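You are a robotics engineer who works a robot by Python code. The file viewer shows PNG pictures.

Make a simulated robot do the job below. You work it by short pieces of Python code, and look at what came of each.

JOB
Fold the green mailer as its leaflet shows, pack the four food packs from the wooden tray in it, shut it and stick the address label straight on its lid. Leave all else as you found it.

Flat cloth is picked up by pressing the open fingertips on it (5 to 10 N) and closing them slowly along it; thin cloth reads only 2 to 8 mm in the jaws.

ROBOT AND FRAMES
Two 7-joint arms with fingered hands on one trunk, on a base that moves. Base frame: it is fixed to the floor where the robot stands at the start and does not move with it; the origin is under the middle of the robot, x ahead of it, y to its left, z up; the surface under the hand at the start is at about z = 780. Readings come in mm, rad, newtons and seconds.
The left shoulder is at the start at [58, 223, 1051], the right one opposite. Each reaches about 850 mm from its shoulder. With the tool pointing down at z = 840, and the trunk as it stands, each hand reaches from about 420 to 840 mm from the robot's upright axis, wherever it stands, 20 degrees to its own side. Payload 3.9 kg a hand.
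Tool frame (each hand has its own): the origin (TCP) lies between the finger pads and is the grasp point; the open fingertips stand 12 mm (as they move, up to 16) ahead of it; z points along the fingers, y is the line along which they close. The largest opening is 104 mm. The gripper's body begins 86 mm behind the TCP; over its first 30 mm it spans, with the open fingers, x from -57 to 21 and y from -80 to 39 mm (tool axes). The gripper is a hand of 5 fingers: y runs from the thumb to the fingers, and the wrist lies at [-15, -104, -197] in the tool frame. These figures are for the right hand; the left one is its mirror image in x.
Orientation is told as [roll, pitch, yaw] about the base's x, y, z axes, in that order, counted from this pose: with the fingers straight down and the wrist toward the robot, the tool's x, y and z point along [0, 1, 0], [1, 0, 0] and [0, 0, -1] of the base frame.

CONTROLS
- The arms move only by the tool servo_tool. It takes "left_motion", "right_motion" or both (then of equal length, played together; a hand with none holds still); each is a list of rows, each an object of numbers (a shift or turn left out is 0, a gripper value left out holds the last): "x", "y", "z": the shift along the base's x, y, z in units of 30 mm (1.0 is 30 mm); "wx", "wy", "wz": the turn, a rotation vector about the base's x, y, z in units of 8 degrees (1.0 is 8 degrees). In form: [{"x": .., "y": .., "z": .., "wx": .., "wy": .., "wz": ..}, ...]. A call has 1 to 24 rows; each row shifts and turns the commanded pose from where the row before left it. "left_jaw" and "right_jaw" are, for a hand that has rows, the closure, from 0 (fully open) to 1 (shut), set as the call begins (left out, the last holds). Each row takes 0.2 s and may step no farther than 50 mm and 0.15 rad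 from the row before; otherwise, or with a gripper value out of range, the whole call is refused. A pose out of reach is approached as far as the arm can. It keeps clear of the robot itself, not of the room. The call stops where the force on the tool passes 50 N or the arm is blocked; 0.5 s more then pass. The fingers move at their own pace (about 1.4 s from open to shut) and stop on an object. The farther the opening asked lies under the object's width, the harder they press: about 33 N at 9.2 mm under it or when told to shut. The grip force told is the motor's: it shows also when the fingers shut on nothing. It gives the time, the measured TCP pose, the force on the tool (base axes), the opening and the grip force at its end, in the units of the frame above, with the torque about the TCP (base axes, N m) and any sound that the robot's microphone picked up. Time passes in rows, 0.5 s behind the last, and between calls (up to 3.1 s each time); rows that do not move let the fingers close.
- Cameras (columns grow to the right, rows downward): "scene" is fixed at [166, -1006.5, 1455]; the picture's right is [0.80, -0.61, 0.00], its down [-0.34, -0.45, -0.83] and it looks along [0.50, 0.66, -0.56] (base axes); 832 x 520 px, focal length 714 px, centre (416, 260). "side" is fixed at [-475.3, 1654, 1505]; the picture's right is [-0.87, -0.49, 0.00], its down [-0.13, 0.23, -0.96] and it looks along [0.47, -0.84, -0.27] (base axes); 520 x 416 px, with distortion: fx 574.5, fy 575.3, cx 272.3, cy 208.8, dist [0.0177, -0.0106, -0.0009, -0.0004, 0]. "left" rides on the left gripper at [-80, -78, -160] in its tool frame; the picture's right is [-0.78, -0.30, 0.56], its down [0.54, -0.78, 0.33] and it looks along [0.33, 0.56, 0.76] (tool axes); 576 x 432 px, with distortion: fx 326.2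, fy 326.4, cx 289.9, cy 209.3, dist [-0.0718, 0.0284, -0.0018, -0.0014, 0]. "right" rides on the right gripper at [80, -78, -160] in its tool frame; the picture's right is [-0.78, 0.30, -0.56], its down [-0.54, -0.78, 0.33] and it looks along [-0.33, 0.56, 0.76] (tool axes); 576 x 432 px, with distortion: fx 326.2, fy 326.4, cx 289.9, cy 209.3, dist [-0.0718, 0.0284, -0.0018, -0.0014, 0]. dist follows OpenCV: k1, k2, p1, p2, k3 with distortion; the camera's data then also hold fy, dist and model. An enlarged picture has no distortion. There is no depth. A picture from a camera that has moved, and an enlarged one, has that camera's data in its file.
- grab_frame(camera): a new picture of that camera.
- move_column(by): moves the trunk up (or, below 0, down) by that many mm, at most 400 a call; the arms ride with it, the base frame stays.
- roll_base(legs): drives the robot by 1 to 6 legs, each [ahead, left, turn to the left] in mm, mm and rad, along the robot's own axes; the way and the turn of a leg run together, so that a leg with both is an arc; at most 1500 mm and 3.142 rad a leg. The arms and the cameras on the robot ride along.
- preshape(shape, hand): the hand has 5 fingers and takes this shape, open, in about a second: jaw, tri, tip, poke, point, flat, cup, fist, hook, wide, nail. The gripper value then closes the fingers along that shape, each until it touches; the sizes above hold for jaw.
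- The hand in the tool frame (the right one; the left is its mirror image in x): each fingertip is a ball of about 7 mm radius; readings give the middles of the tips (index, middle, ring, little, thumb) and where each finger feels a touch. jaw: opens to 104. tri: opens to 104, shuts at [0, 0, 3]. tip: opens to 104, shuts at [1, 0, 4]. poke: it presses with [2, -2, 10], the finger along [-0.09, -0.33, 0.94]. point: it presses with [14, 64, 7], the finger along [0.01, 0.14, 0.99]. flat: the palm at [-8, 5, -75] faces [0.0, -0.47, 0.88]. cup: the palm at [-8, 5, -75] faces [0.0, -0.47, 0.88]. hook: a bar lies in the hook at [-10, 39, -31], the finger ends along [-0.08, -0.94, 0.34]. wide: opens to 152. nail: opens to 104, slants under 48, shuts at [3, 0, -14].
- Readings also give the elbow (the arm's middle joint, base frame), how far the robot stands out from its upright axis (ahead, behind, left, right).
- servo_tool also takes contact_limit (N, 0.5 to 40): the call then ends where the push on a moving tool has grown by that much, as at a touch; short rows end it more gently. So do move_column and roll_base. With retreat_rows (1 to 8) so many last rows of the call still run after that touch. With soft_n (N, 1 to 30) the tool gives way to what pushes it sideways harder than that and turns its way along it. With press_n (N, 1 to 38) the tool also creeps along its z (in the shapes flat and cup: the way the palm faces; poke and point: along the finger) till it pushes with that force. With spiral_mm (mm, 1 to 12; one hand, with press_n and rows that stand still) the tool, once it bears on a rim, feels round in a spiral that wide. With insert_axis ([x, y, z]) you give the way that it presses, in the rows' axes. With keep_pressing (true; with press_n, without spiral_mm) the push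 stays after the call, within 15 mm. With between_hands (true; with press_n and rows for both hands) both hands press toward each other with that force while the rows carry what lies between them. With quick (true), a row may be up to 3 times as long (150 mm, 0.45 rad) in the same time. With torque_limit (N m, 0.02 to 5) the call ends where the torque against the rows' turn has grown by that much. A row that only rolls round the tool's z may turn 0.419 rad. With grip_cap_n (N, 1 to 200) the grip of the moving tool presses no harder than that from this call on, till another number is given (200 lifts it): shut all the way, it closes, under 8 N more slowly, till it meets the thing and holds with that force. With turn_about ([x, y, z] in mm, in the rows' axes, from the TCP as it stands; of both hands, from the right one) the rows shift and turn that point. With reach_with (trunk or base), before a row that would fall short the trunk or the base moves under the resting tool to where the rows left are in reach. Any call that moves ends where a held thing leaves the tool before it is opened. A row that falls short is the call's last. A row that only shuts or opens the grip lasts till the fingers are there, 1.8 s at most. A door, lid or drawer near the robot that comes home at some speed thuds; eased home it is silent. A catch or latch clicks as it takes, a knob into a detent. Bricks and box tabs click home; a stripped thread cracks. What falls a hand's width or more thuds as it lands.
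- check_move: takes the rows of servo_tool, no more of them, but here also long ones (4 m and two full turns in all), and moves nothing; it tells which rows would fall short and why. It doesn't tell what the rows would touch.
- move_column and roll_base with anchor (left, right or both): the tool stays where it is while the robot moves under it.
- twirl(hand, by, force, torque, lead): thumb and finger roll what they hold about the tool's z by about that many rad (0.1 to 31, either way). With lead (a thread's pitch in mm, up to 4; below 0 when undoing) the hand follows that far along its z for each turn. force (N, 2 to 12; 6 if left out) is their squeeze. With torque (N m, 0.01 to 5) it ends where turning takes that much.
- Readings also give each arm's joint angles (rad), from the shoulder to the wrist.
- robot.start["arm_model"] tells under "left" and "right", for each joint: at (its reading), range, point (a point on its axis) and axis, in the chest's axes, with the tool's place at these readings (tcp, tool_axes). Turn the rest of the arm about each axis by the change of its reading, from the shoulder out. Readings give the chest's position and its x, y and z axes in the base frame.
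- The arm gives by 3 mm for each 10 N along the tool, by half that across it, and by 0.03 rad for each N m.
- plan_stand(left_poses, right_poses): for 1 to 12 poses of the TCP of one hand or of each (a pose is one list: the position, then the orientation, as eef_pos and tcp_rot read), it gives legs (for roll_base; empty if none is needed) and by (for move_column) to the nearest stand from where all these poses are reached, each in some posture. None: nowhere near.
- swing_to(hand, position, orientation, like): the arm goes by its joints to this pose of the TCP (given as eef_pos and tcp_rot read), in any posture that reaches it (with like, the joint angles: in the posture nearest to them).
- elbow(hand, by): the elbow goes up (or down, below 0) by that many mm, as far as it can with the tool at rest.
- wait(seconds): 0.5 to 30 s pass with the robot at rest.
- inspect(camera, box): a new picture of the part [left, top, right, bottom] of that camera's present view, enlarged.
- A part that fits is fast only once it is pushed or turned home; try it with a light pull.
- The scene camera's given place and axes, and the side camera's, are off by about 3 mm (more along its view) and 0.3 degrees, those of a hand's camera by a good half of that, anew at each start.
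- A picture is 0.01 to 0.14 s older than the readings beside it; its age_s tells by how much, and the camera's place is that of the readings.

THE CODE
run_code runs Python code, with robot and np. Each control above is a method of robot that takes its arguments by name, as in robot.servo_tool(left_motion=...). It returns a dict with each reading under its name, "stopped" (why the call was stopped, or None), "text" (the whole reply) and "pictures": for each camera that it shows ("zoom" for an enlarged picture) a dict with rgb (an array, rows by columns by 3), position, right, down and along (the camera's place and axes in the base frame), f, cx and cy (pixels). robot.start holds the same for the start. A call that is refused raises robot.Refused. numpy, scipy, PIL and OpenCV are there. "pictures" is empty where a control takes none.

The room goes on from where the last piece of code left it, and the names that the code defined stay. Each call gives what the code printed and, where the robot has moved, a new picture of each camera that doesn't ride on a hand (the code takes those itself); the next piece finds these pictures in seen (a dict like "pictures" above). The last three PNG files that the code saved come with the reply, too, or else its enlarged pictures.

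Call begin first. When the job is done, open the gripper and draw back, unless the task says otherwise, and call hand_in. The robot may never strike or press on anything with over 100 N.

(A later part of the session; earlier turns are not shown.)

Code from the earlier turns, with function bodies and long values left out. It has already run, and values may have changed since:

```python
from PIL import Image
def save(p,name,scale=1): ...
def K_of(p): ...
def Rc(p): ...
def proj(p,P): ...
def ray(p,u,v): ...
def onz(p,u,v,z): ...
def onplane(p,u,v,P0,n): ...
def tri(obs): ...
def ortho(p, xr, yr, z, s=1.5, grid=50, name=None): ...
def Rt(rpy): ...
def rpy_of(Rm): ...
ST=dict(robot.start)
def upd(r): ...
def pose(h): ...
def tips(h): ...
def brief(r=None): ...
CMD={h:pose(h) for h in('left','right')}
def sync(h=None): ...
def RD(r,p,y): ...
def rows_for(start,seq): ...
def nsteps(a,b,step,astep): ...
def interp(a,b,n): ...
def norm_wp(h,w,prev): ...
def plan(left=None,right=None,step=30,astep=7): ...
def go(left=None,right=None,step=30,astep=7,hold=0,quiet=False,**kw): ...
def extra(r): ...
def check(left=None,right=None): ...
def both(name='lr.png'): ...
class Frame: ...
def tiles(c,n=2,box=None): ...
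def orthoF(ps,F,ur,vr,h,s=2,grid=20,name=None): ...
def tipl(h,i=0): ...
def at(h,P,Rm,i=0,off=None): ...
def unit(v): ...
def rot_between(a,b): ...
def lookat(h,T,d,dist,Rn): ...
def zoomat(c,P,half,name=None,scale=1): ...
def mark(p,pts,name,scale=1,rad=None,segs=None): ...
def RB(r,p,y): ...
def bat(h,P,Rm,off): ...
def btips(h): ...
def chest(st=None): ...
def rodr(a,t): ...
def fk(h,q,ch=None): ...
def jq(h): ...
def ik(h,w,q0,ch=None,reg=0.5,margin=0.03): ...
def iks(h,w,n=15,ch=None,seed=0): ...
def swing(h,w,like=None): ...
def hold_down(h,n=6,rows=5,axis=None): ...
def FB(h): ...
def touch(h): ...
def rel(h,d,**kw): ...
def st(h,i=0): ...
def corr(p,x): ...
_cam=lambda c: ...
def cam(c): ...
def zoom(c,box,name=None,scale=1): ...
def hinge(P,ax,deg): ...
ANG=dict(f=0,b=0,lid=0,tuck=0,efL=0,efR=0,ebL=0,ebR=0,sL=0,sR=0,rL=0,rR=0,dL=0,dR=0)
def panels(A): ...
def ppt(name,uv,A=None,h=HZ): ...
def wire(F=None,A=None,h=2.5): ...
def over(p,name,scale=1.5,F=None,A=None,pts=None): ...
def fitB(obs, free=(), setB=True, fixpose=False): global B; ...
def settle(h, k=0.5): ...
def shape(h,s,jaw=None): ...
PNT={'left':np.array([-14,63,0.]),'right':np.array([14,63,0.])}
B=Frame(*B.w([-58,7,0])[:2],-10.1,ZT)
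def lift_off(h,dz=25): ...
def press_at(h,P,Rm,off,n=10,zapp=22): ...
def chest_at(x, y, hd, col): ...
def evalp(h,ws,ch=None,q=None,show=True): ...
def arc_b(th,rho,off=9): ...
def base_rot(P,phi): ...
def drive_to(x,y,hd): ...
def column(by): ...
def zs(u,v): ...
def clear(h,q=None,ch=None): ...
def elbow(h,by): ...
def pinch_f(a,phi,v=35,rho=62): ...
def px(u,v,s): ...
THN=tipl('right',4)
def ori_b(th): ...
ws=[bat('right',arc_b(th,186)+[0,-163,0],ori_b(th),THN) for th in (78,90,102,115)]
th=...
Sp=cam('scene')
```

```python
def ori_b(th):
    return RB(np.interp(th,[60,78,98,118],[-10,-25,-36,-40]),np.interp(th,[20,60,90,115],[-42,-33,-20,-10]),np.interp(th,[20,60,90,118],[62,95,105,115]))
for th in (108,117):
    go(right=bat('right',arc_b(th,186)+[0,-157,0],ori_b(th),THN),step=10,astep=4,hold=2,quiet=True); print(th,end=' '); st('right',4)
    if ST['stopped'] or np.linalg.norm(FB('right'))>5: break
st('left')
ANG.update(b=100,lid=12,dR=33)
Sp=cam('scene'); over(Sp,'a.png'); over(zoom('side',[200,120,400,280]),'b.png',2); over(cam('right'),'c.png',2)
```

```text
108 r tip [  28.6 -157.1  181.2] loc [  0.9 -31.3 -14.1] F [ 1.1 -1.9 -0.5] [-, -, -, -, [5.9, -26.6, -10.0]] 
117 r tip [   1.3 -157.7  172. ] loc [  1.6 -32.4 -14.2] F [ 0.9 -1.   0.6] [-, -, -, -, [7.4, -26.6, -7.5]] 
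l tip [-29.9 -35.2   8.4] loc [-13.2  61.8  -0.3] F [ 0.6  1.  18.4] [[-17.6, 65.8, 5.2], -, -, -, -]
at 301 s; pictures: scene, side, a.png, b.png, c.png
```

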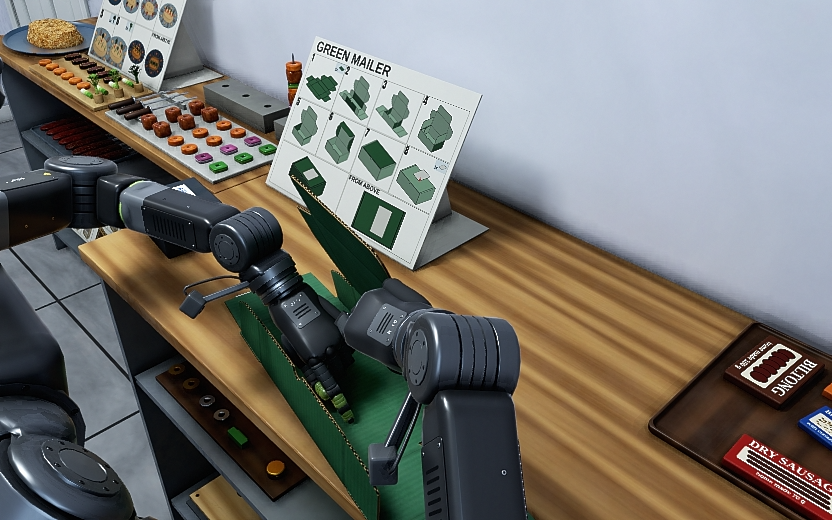

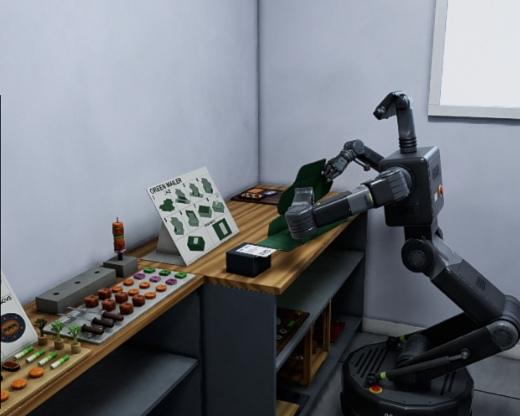

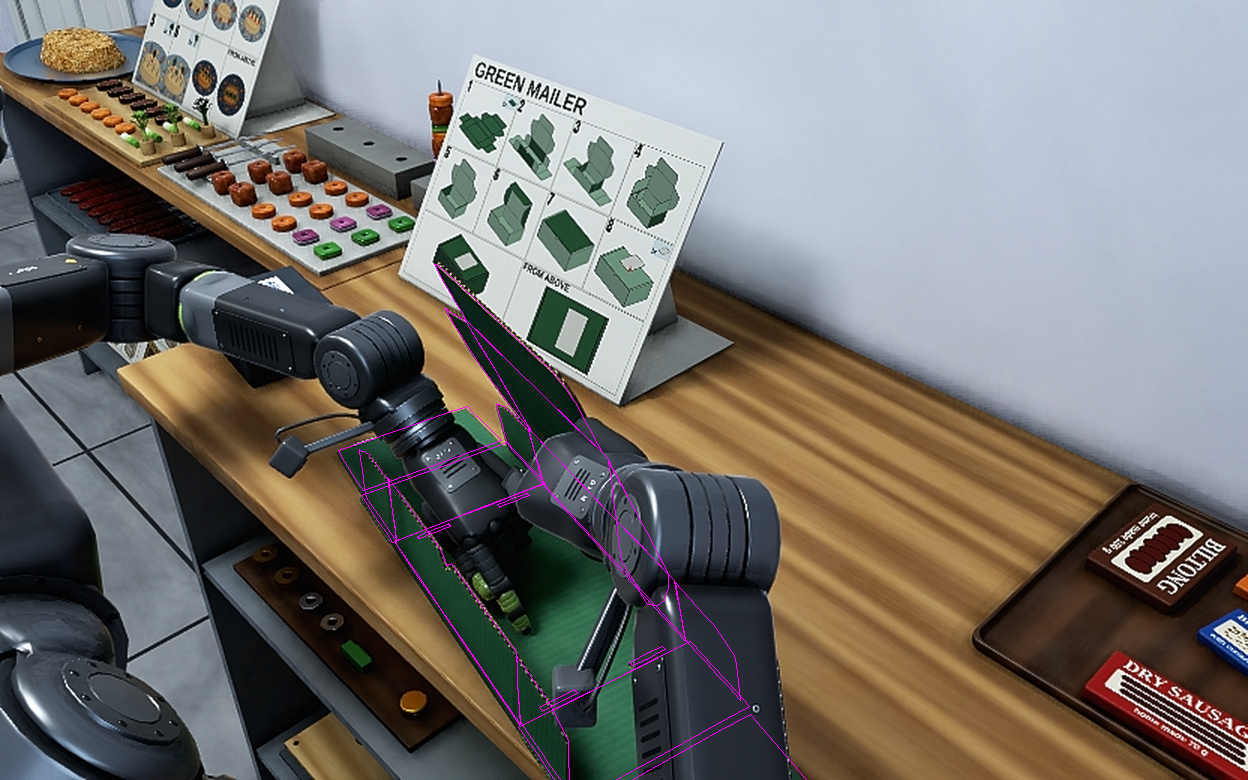

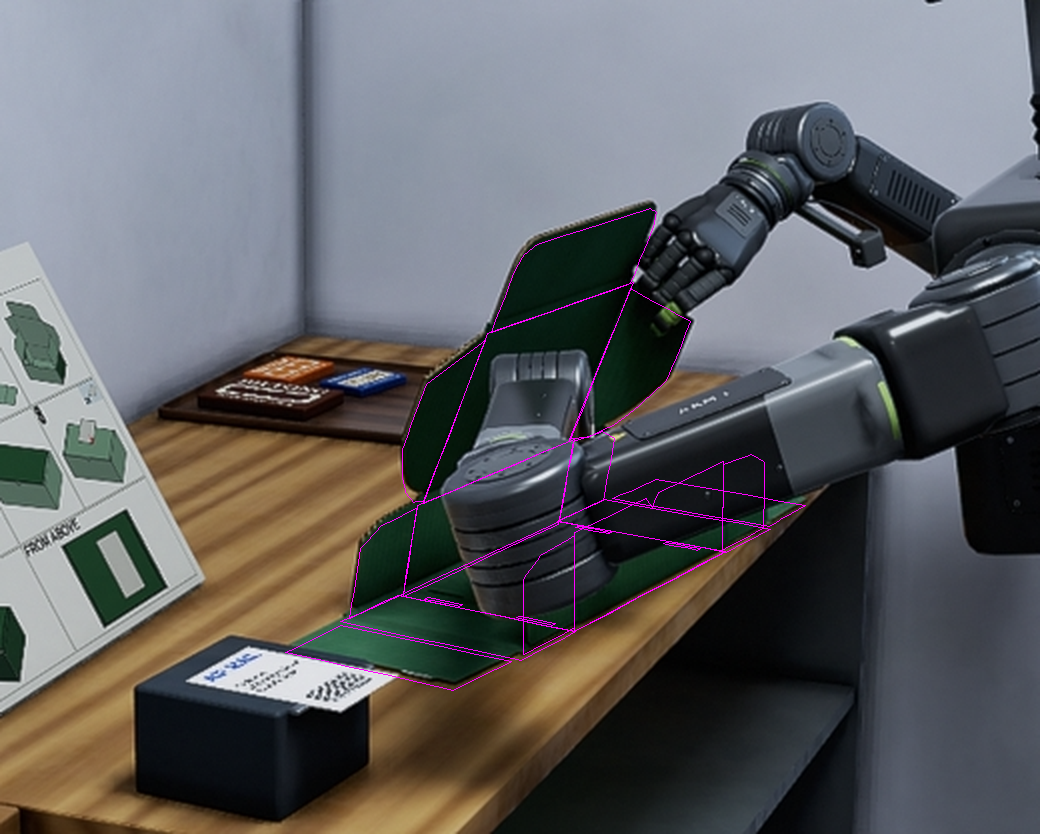

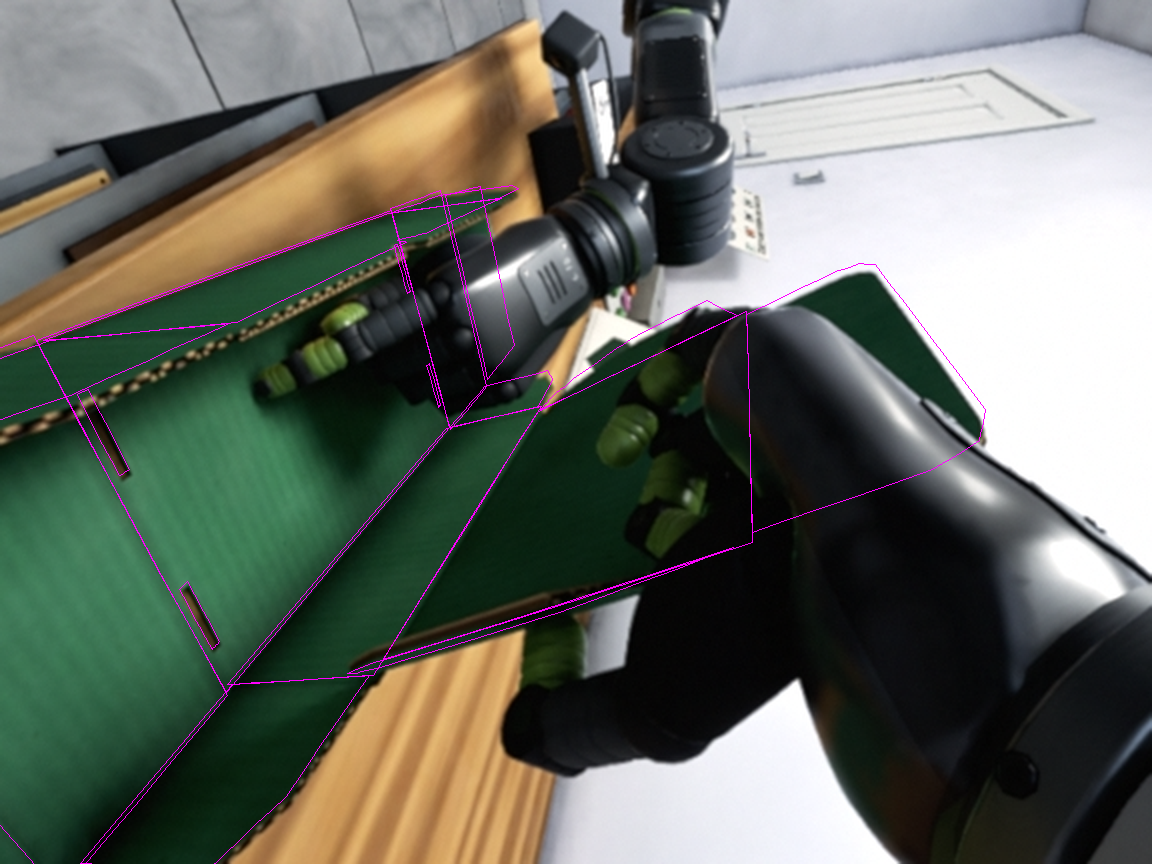

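```python
go(right=bat('right',arc_b(123,186)+[0,-156,0],ori_b(123),THN),step=10,astep=4,hold=2,quiet=True); st('right',4)
for k in range(3):
    upd(robot.wait(seconds=10)); st('right',4)
for th in (112,102,94,86):
    go(right=bat('right',arc_b(th,186)+[0,-158,0],ori_b(th),THN),step=10,astep=4,hold=2,quiet=True); print(th,end=' '); st('right',4)
ANG.update(b=88,lid=5,dR=20)
Sp=cam('scene'); over(Sp,'a.png'); over(zoom('side',[200,120,400,280]),'b.png',2); over(cam('right'),'c.png',2)
```

```text
r tip [ -14.5 -156.1  163.8] loc [  1.6 -32.4 -14.2] F [ 0.6 -2.8  0.8] [-, -, -, [-46.6, 21.4, -42.2], [7.6, -28.0, -7.1]] 
r tip [ -14.5 -156.1  163.9] loc [  1.6 -32.4 -14.2] F [ 0.5 -3.3  0.8] [-, -, [-27.1, 0.8, -29.1], [-47.1, 22.2, -41.4], [6.8, -26.8, -7.3]] 
r tip [ -14.7 -155.8  164.3] loc [  1.6 -32.4 -14.2] F [ 0.1 -2.   1.6] [-, -, [-26.9, 3.0, -29.9], [-45.1, 22.8, -41.5], [6.7, -27.9, -7.4]] 
r tip [ -13.  -154.   165.2] loc [ -0.6 -31.3 -13.3] F [-0.2 -1.8  2. ] [-, -, [-27.2, 4.5, -29.5], -, [7.0, -27.3, -7.8]] 
112 r tip [  18.2 -157.1  179.7] loc [  0.7 -32.3 -14. ] F [ 0.7 -0.6 -0.1] [-, -, -, -, [5.8, -26.8, -14.8]] 
102 r tip [  49.2 -158.6  186.9] loc [  0.7 -32.3 -14. ] F [0.7 0.3 0.4]  
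94 r tip [  74.4 -156.9  188.1] loc [  0.7 -32.3 -14. ] F [ 0.4  0.  -0. ]  
86 r tip [  99.9 -159.2  186.6] loc [  0.7 -32.3 -14. ] F [ 0.2 -0.4 -0.2]
at 337 s; pictures: scene, side, a.png, b.png, c.png
```

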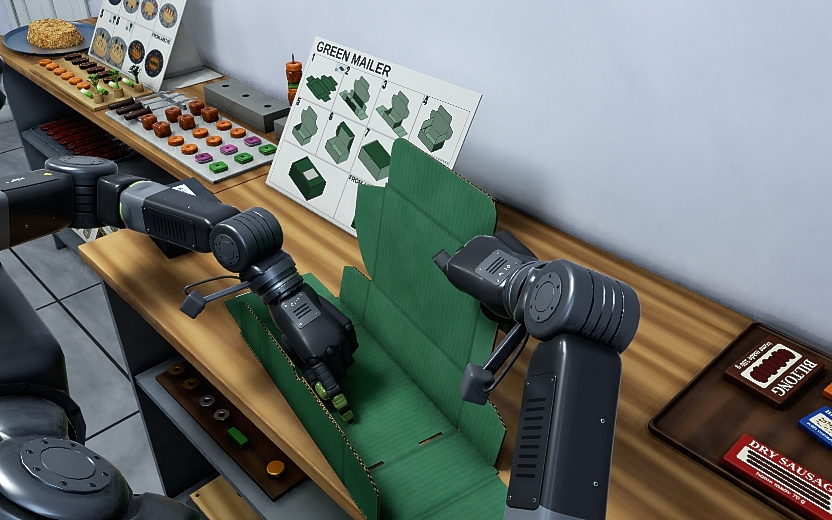

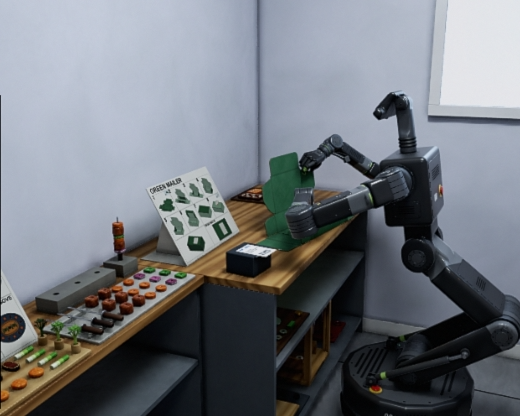

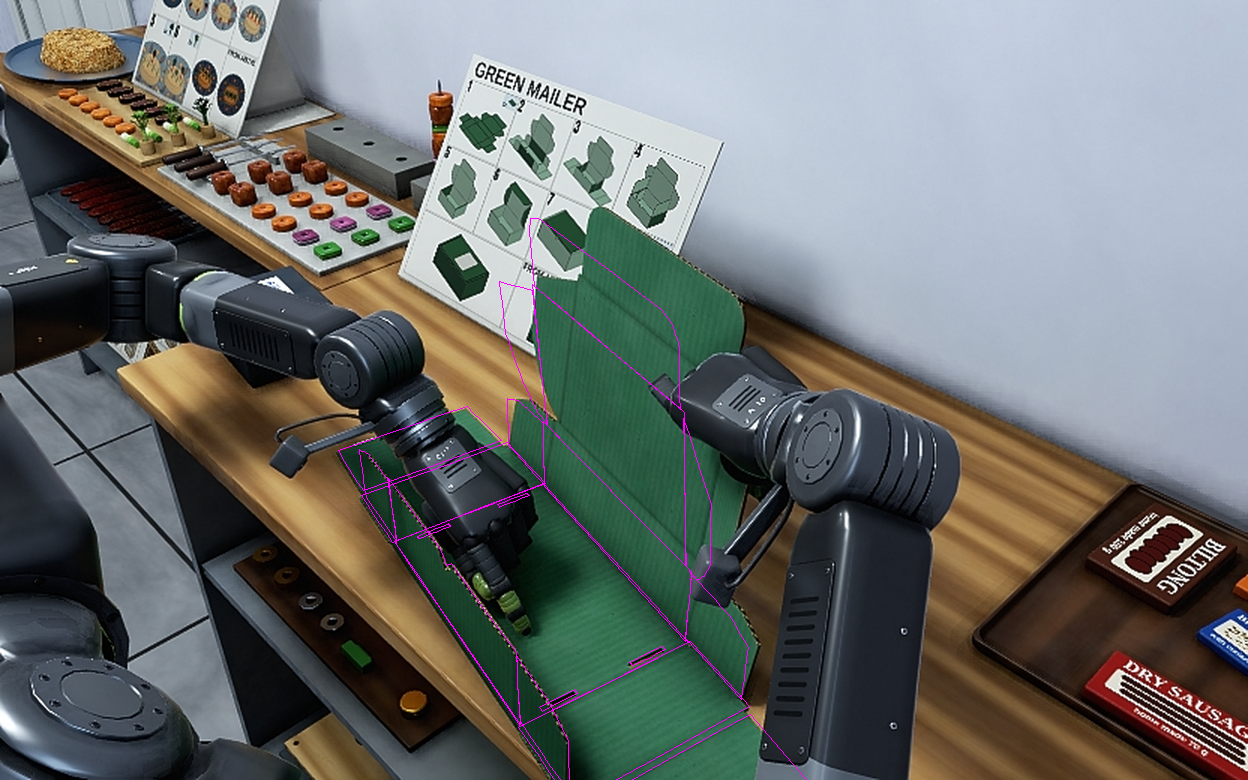

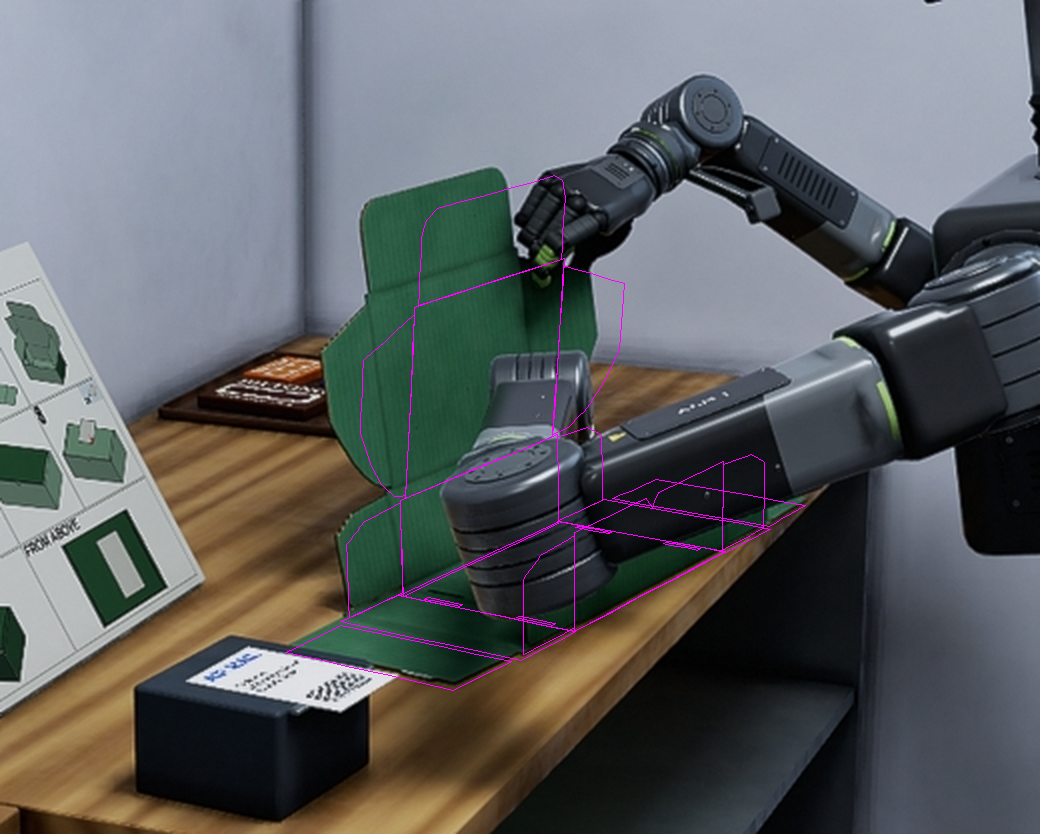

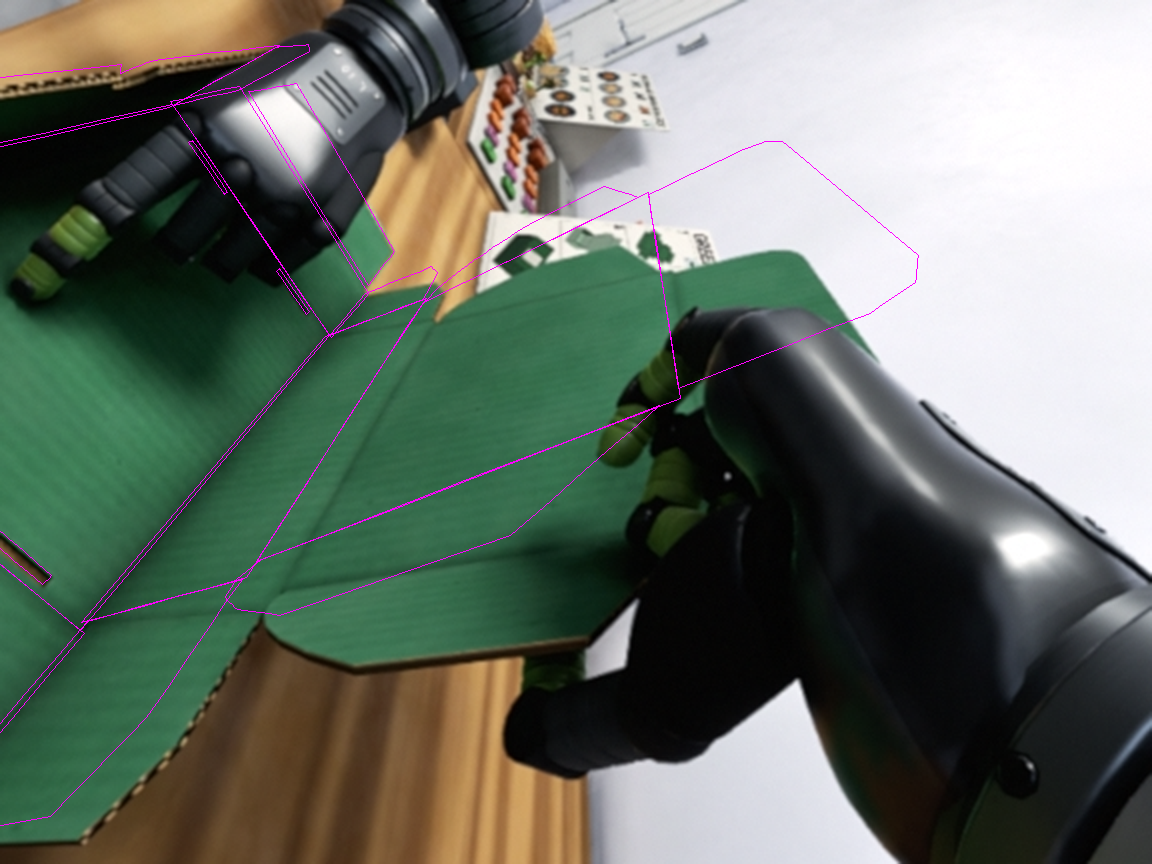

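```python
go(right=bat('right',arc_b(100,188)+[0,-158,0],ori_b(100),THN),step=10,astep=4,hold=1,quiet=True); st('right',4)
go(right=[bat('right',arc_b(100,190)+[10,-200,5],ori_b(100),THN),bat('right',arc_b(100,195)+[20,-290,10],ori_b(100),THN)],step=15,quiet=True); print(clear('right'))
go(right=bat('right',[20,-290,170],RB(0,-10,75),THN),quiet=True,hold=3); print(clear('right'))
ANG.update(b=88,lid=5,dR=25)
Sp=cam('scene'); over(Sp,'a.png'); over(zoom('side',[200,120,400,280]),'b.png',2); Rp=cam('right'); over(Rp,'c.png',2)
```

```text
r tip [  54.3 -156.5  188.5] loc [  1.3 -30.9 -13.3] F [ 0.6  0.  -0.7] [-, -, -, -, [6.7, -26.9, -15.8]] 
{'label': 688, 'table': 231, 'leaflet': 661, 'wall': 140}
{'label': 688, 'table': 241, 'leaflet': 637, 'wall': 131}
at 344 s; pictures: scene, side, a.png, b.png, c.png
```

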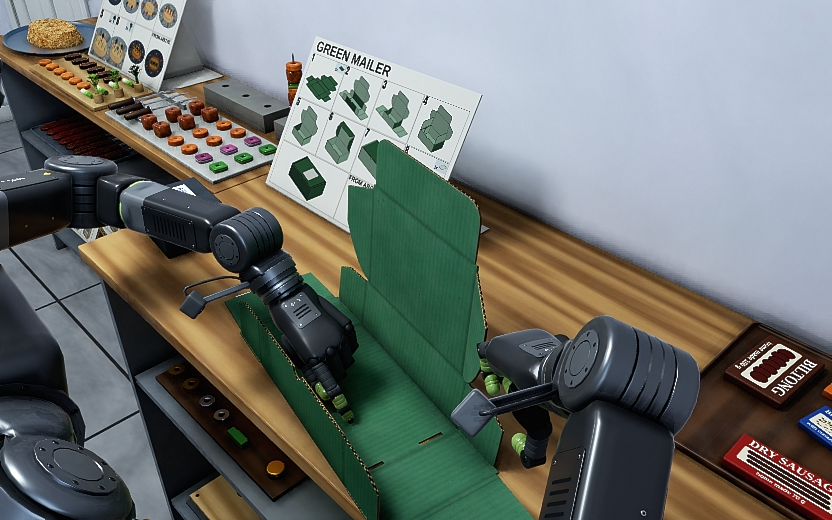

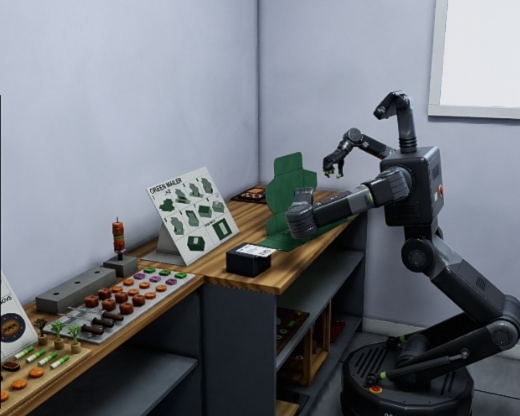

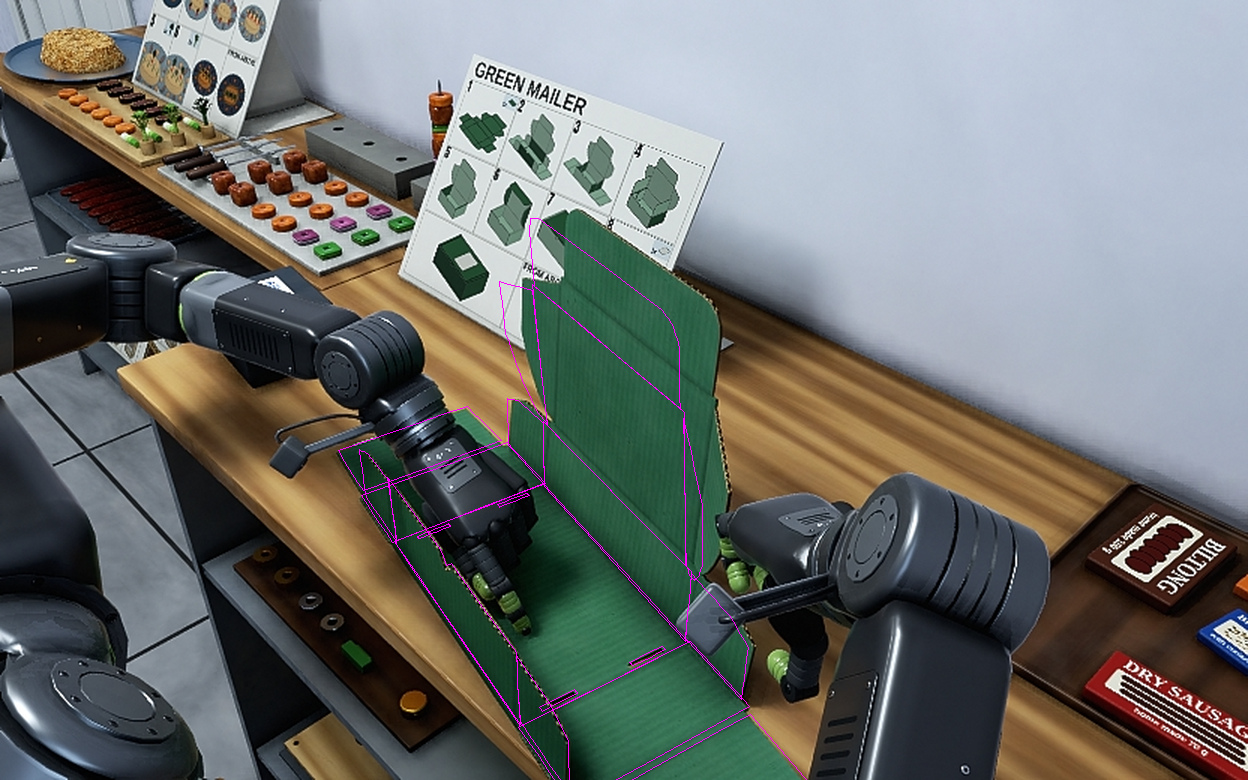

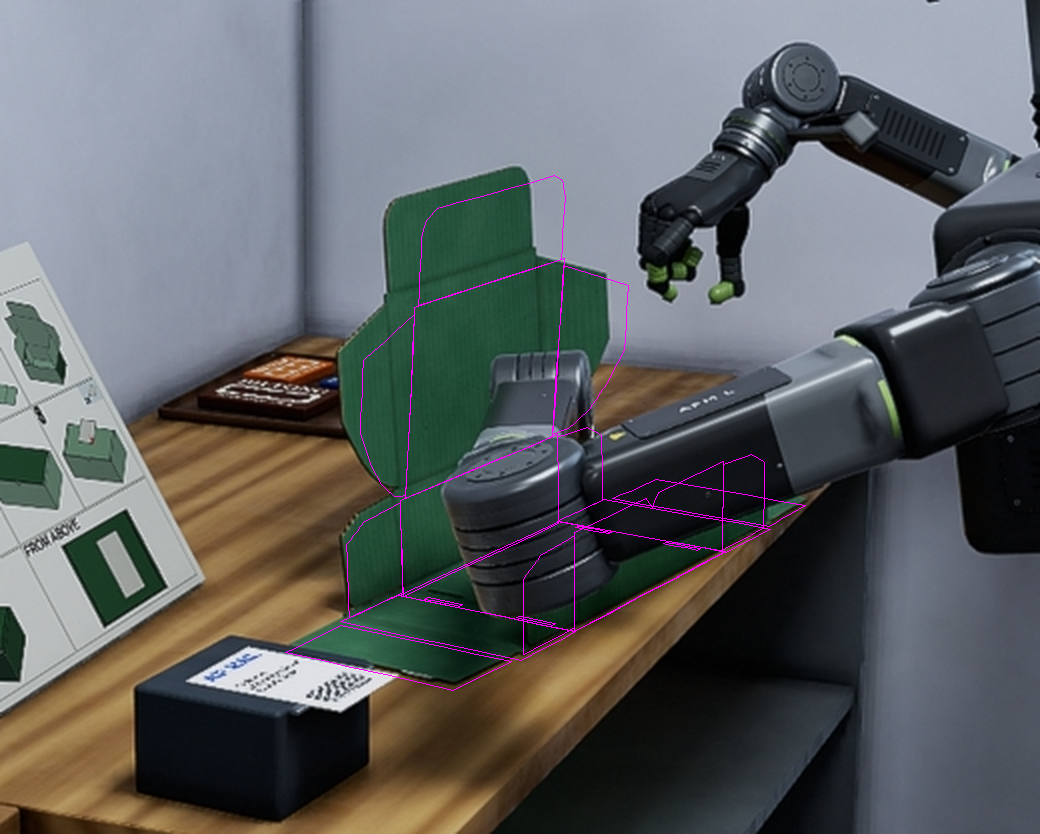

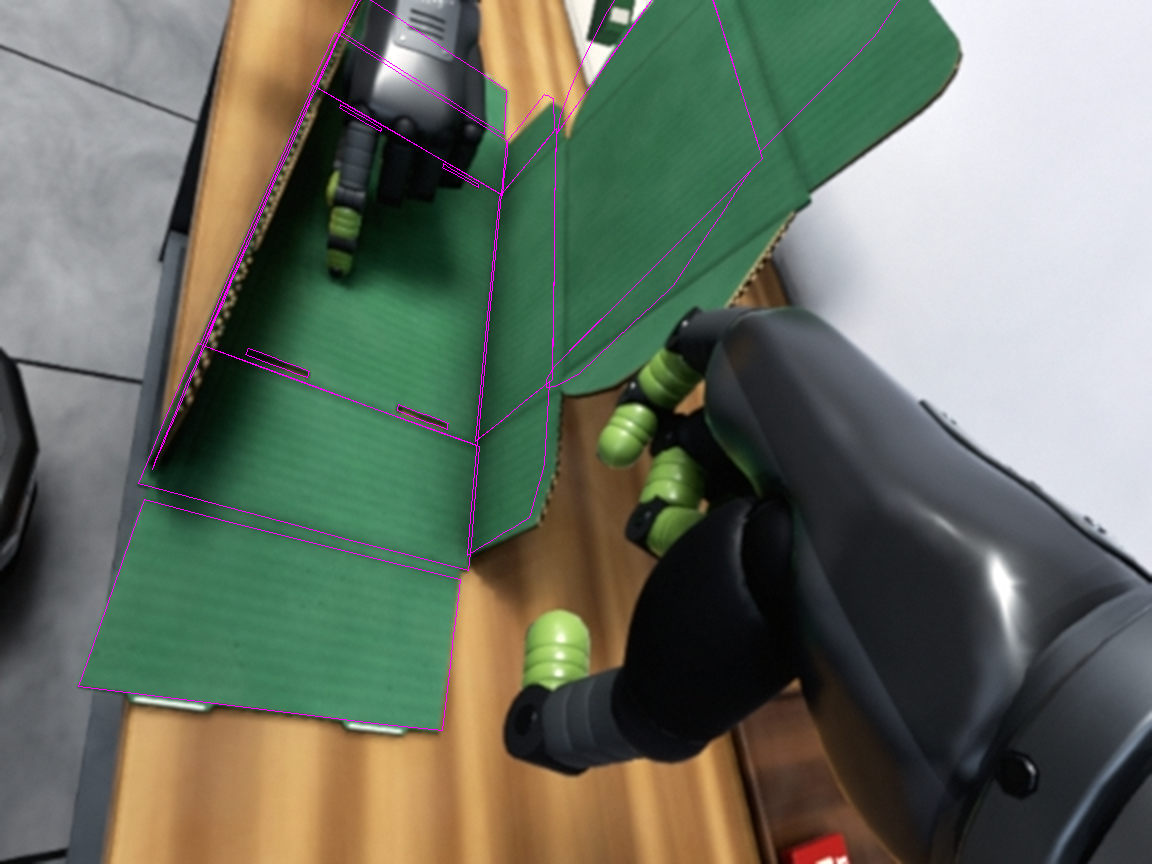

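```python
ANG.update(b=84,lid=1,dR=18)
shape('right','point'); settle('right')
def ear_pt(fb,s,al,l=52,z=55,off=9):
    # fb=-1 front, +1 back ; s=+1 left, -1 right
    a=np.radians(al); w=ANG['f'] if fb<0 else ANG['b']; u0=fb*(79+z/np.tan(np.radians(w)))
    return np.array([u0+fb*(-l*np.sin(a)+off*np.cos(a)), s*(120.5+l*np.cos(a)+off*np.sin(a)), z])
def ori_ef(al,s=-1): return RB(0,-5,-s*np.interp(al,[0,128],[45,80]))
ws=[bat('right',ear_pt(-1,-1,0,off=22)+[0,0,60],ori_ef(0),PNT['right']),bat('right',ear_pt(-1,-1,0,off=22),ori_ef(0),PNT['right'])]+[bat('right',ear_pt(-1,-1,a),ori_ef(a),PNT['right']) for a in (0,30,60,90,128)]
print(check(right=ws)); evalp('right',ws,q=jq('right'))
```

```text
right point 0.3 [[14.4, 62.1, -0.8], [-10.2, -7.3, -57.3], [-24.7, -10.2, -63.2], [-36.5, -9.9, -66.3], [17.4, 31.4, -27.0]]
right hand would fall short: row 1, 2, 3, 4 (row 1: joint 4 at its end (1 is at the shoulder); short by 54.0 mm and 0.175 rad; another posture of the arm reaches the last pose; with reach_with the robot looks for a place from which the rows are in reach)
right fingertips at the last pose, as now bent (base frame): [[475.0, -513.0, 835.0], [480.0, -592.0, 886.0], [494.0, -599.0, 892.0], [505.0, -602.0, 896.0], [463.0, -546.0, 860.0]]
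   r err 60.8 marg 0.03 [0.41, 2.19, -0.48, 2.48, 2.23, -0.34, -0.37] elb [ 132. -914. 1239.] wr [ 345. -765. 1083.]
   r err 57.9 marg 0.03 [0.72, 1.83, -0.93, 2.48, 1.47, -0.46, 0.08] elb [ 138. -962. 1122.] wr [ 338. -767. 1005.]
   r err 48.8 marg 0.03 [1.56, 1.74, -1.65, 2.48, 1.4, -0.68, 0.11] elb [ 130. -969. 1063.] wr [ 343. -760. 1008.]
   r err 8.8 marg 0.03 [1.72, 1.68, -1.76, 2.48, 1.4, -0.72, 0.04] elb [ 147. -968. 1055.] wr [ 351. -748. 1015.]
   r err 0.0 marg 0.14 [1.73, 1.56, -1.75, 2.38, 1.54, -0.72, -0.13] elb [ 187. -965. 1055.] wr [ 388. -742. 1016.]
   r err 0.0 marg 0.25 [1.73, 1.42, -1.73, 2.26, 1.68, -0.74, -0.31] elb [ 231. -955. 1056.] wr [ 427. -727. 1016.]
   r err 0.0 marg 0.33 [1.72, 1.28, -1.71, 2.18, 1.8, -0.77, -0.48] elb [ 275. -938. 1055.] wr [ 457. -699. 1016.]
at 346 s; pictures: scene, side
```

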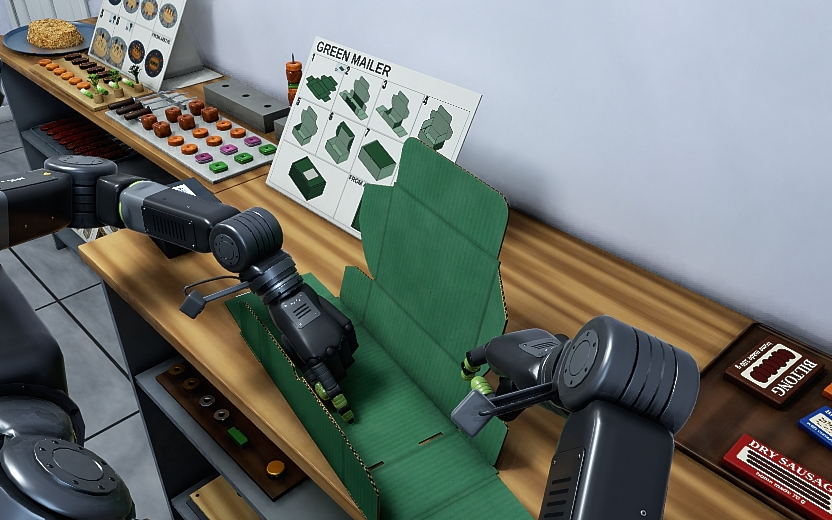

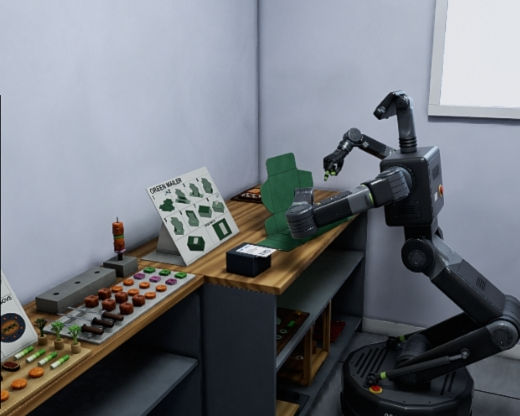

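```python
st('right')
ims=[]
for k in range(3):
    z=zoom('side',[240,135,340,265]); ims.append(over(z,None,1)); upd(robot.wait(seconds=6))
im=Image.new('RGB',(sum(i.width for i in ims),ims[0].height)); x=0
for i in ims: im.paste(i,(x,0)); x+=i.width
im=im.resize((int(im.width*1.4),int(im.height*1.4))); im.save('a.png')
Rp=cam('right'); over(Rp,'c.png',2); Sp=cam('scene'); over(Sp,'b.png')
```

```text
r tip [  31.4 -194.   174.2] loc [14.4 62.1 -0.8] F [ 0.   0.1 -0.1]
at 364 s; pictures: scene, side, c.png, b.png
```

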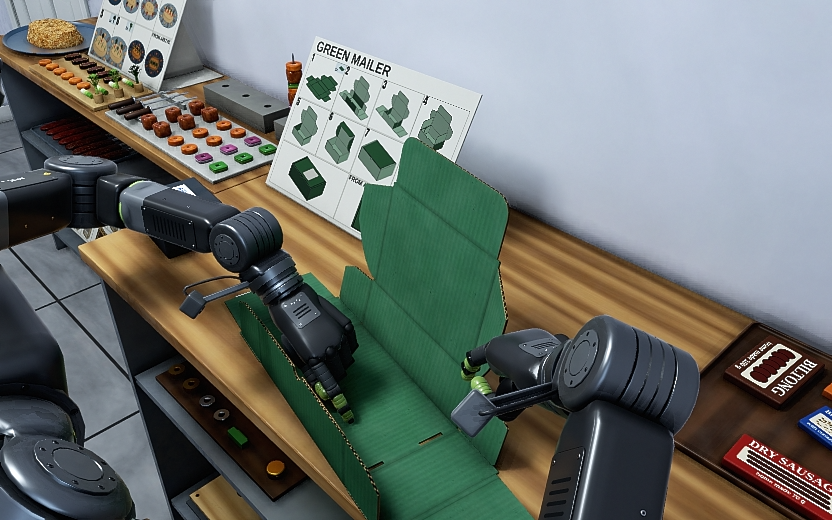

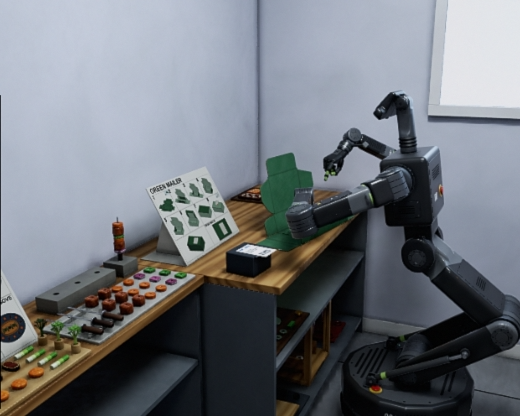

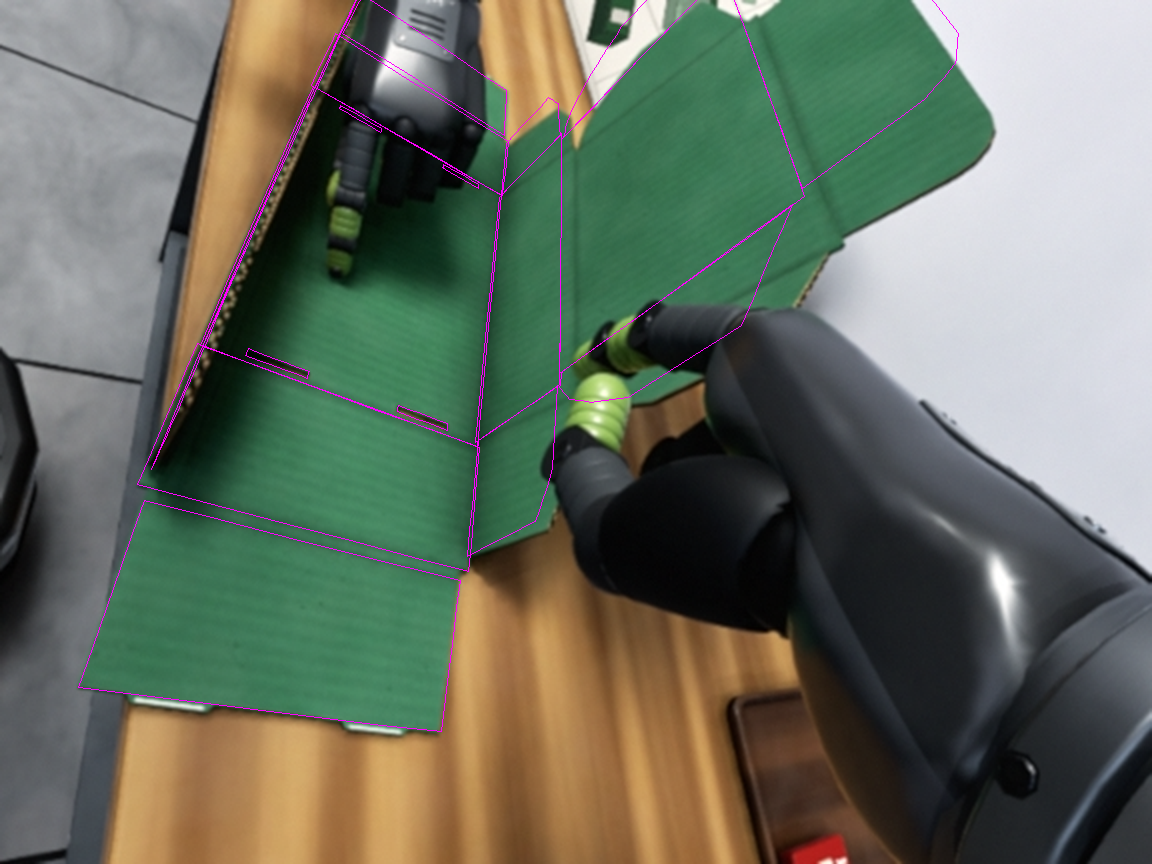

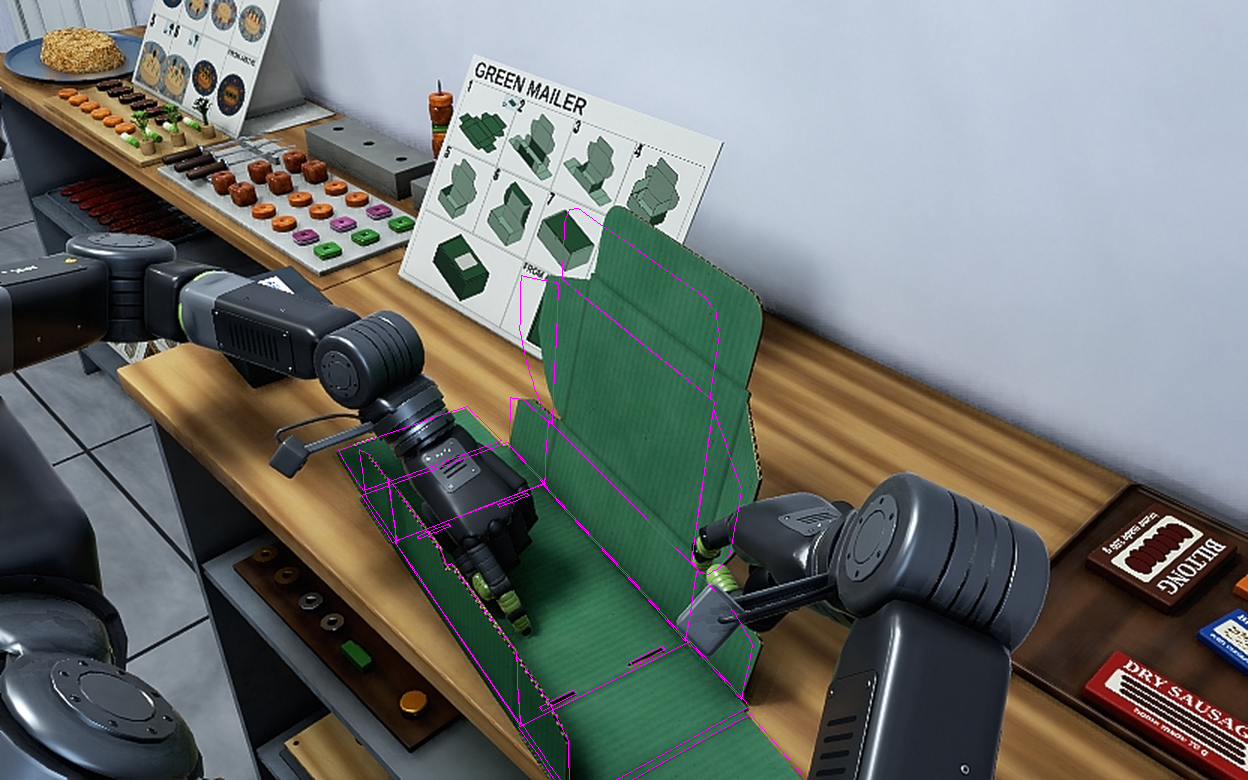

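```python
ANG.update(b=76,lid=0)
Rw=RB(0,-40,112)
ws=[bat('right',[60,-290,130],RB(0,-30,90),PNT['right']),bat('right',[125,-235,70],Rw,PNT['right']),bat('right',arc_b(76,62,22)+[0,-190,0],Rw,PNT['right']),bat('right',arc_b(76,62,16)+[0,-104,0],Rw,PNT['right'])]
print(check(right=ws)); evalp('right',ws,q=jq('right'))
go(right=ws[:2],quiet=True); settle('right'); print(clear('right'))
go(right=ws[2:],step=12,quiet=True,hold=1); st('right'); print(clear('right'))
for th in (82,92,102,112):
    go(right=bat('right',arc_b(th,62,8)+[0,-104,0],Rw,PNT['right']),step=5,hold=2,quiet=True); print(th,end=' '); st('right')
    if ST['stopped'] or np.linalg.norm(FB('right'))>9: break
ANG.update(b=th)
Sp=cam('scene'); over(Sp,'a.png'); over(zoom('side',[200,120,400,280]),'b.png',2); Rp=cam('right'); over(Rp,'c.png',2)
```

```text
right hand would fall short: row 2, 3 (row 2: joint 6 at its end (1 is at the shoulder); short by 31.0 mm and 0.105 rad; another posture of the arm reaches the last pose; with reach_with the robot looks for a place from which the rows are in reach)
right fingertips at the last pose, as now bent (base frame): [[615.0, -533.0, 838.0], [665.0, -612.0, 837.0], [681.0, -613.0, 839.0], [694.0, -612.0, 842.0], [624.0, -574.0, 838.0]]
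   r err 0.0 marg 0.32 [0.75, 1.06, -0.21, 1.25, 2.2, -1.68, -1.35] elb [ 268. -914.  933.] wr [ 561. -960.  997.]
   r err 28.5 marg 0.03 [1.45, 0.63, -1.59, 0.29, 2.83, -1.98, -2.01] elb [ 417. -794.  982.] wr [ 694. -890.  904.]
   r err 11.5 marg 0.03 [1.42, 0.52, -1.58, 0.22, 2.83, -1.98, -2.02] elb [ 429. -763.  970.] wr [ 706. -851.  884.]
   r err 0.0 marg 0.03 [1.42, 0.51, -1.54, 0.48, 2.83, -1.75, -1.92] elb [ 430. -760.  969.] wr [ 719. -768.  881.]
!! off right 30.2 5.6
left_still pressing with: 18
left_touch: [[-18.1, 66.3, 4.8], -, -, -, -]
right hand out of reach, approached as far as the arm can: row 8 (row 8: joint 6 at its end (1 is at the shoulder); short by 5.0 mm and 0.017 rad)
{'label': 685, 'table': 79, 'leaflet': 615, 'wall': 104}
!! off right 15.5 5.7
left_still pressing with: 18
left_touch: [[-17.7, 67.0, 4.3], -, -, -, -]
r tip [ 104.3 -108.4   64.6] loc [14.1 61.8  0.7] F [ 0.2  0.4 -0.3]  
{'label': 685, 'table': 58, 'leaflet': 490, 'wall': 242}
!! off right 15.1 5.8
left_mean force: [0.28, 0.95, 18.51]
left_still pressing with: 18
left_touch: [[-17.6, 66.8, 5.1], -, -, -, -]
right_mean force: [1.19, -0.34, -0.55]
right_touch: [[19.1, 65.7, 4.2], -, -, -, -]
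82 r tip [  90.8 -108.4   67.5] loc [12.8 62.2 -0.2] F [ 1.2 -0.2 -0.6] [[19.1, 65.7, 4.2], -, -, -, -] 
!! off right 15.1 5.7
left_mean force: [0.12, 0.92, 18.34]
left_still pressing with: 18
left_touch: [[-17.7, 65.9, 5.0], -, -, -, -]
right_mean force: [1.3, -0.13, -0.75]
right_touch: [[18.2, 68.2, 4.8], -, -, -, -]
92 r tip [  80.3 -108.8   71. ] loc [14.1 63.3 -0.1] F [ 1.3 -0.  -0.8] [[18.2, 68.2, 4.8], -, -, -, -] 
!! off right 13.9 5.7
left_mean force: [0.35, -0.09, 18.15]
left_still pressing with: 18
left_touch: [[-17.4, 66.8, 5.1], -, -, -, -]
right_mean force: [1.66, -0.34, -0.46]
right_touch: [[18.9, 67.6, 4.7], -, -, -, -]
102 r tip [  69.6 -108.    70.2] loc [14.1 63.3 -0.1] F [ 1.7 -0.2 -0.5] [[18.9, 67.6, 4.7], -, -, -, -] 
!! off right 14.8 5.8
left_mean force: [0.09, 1.51, 18.64]
left_still pressing with: 18
left_touch: [[-17.8, 65.7, 5.2], -, -, -, -]
right_mean force: [2.45, 0.28, 0.24]
right_touch: [[18.5, 66.8, 5.2], -, -, -, -]
112 r tip [  60.2 -108.3   67.2] loc [12.3 62.2  0.9] F [2.4 0.5 0.2] [[18.5, 66.8, 5.2], -, -, -, -]
at 375 s; pictures: scene, side, a.png, b.png, c.png
```

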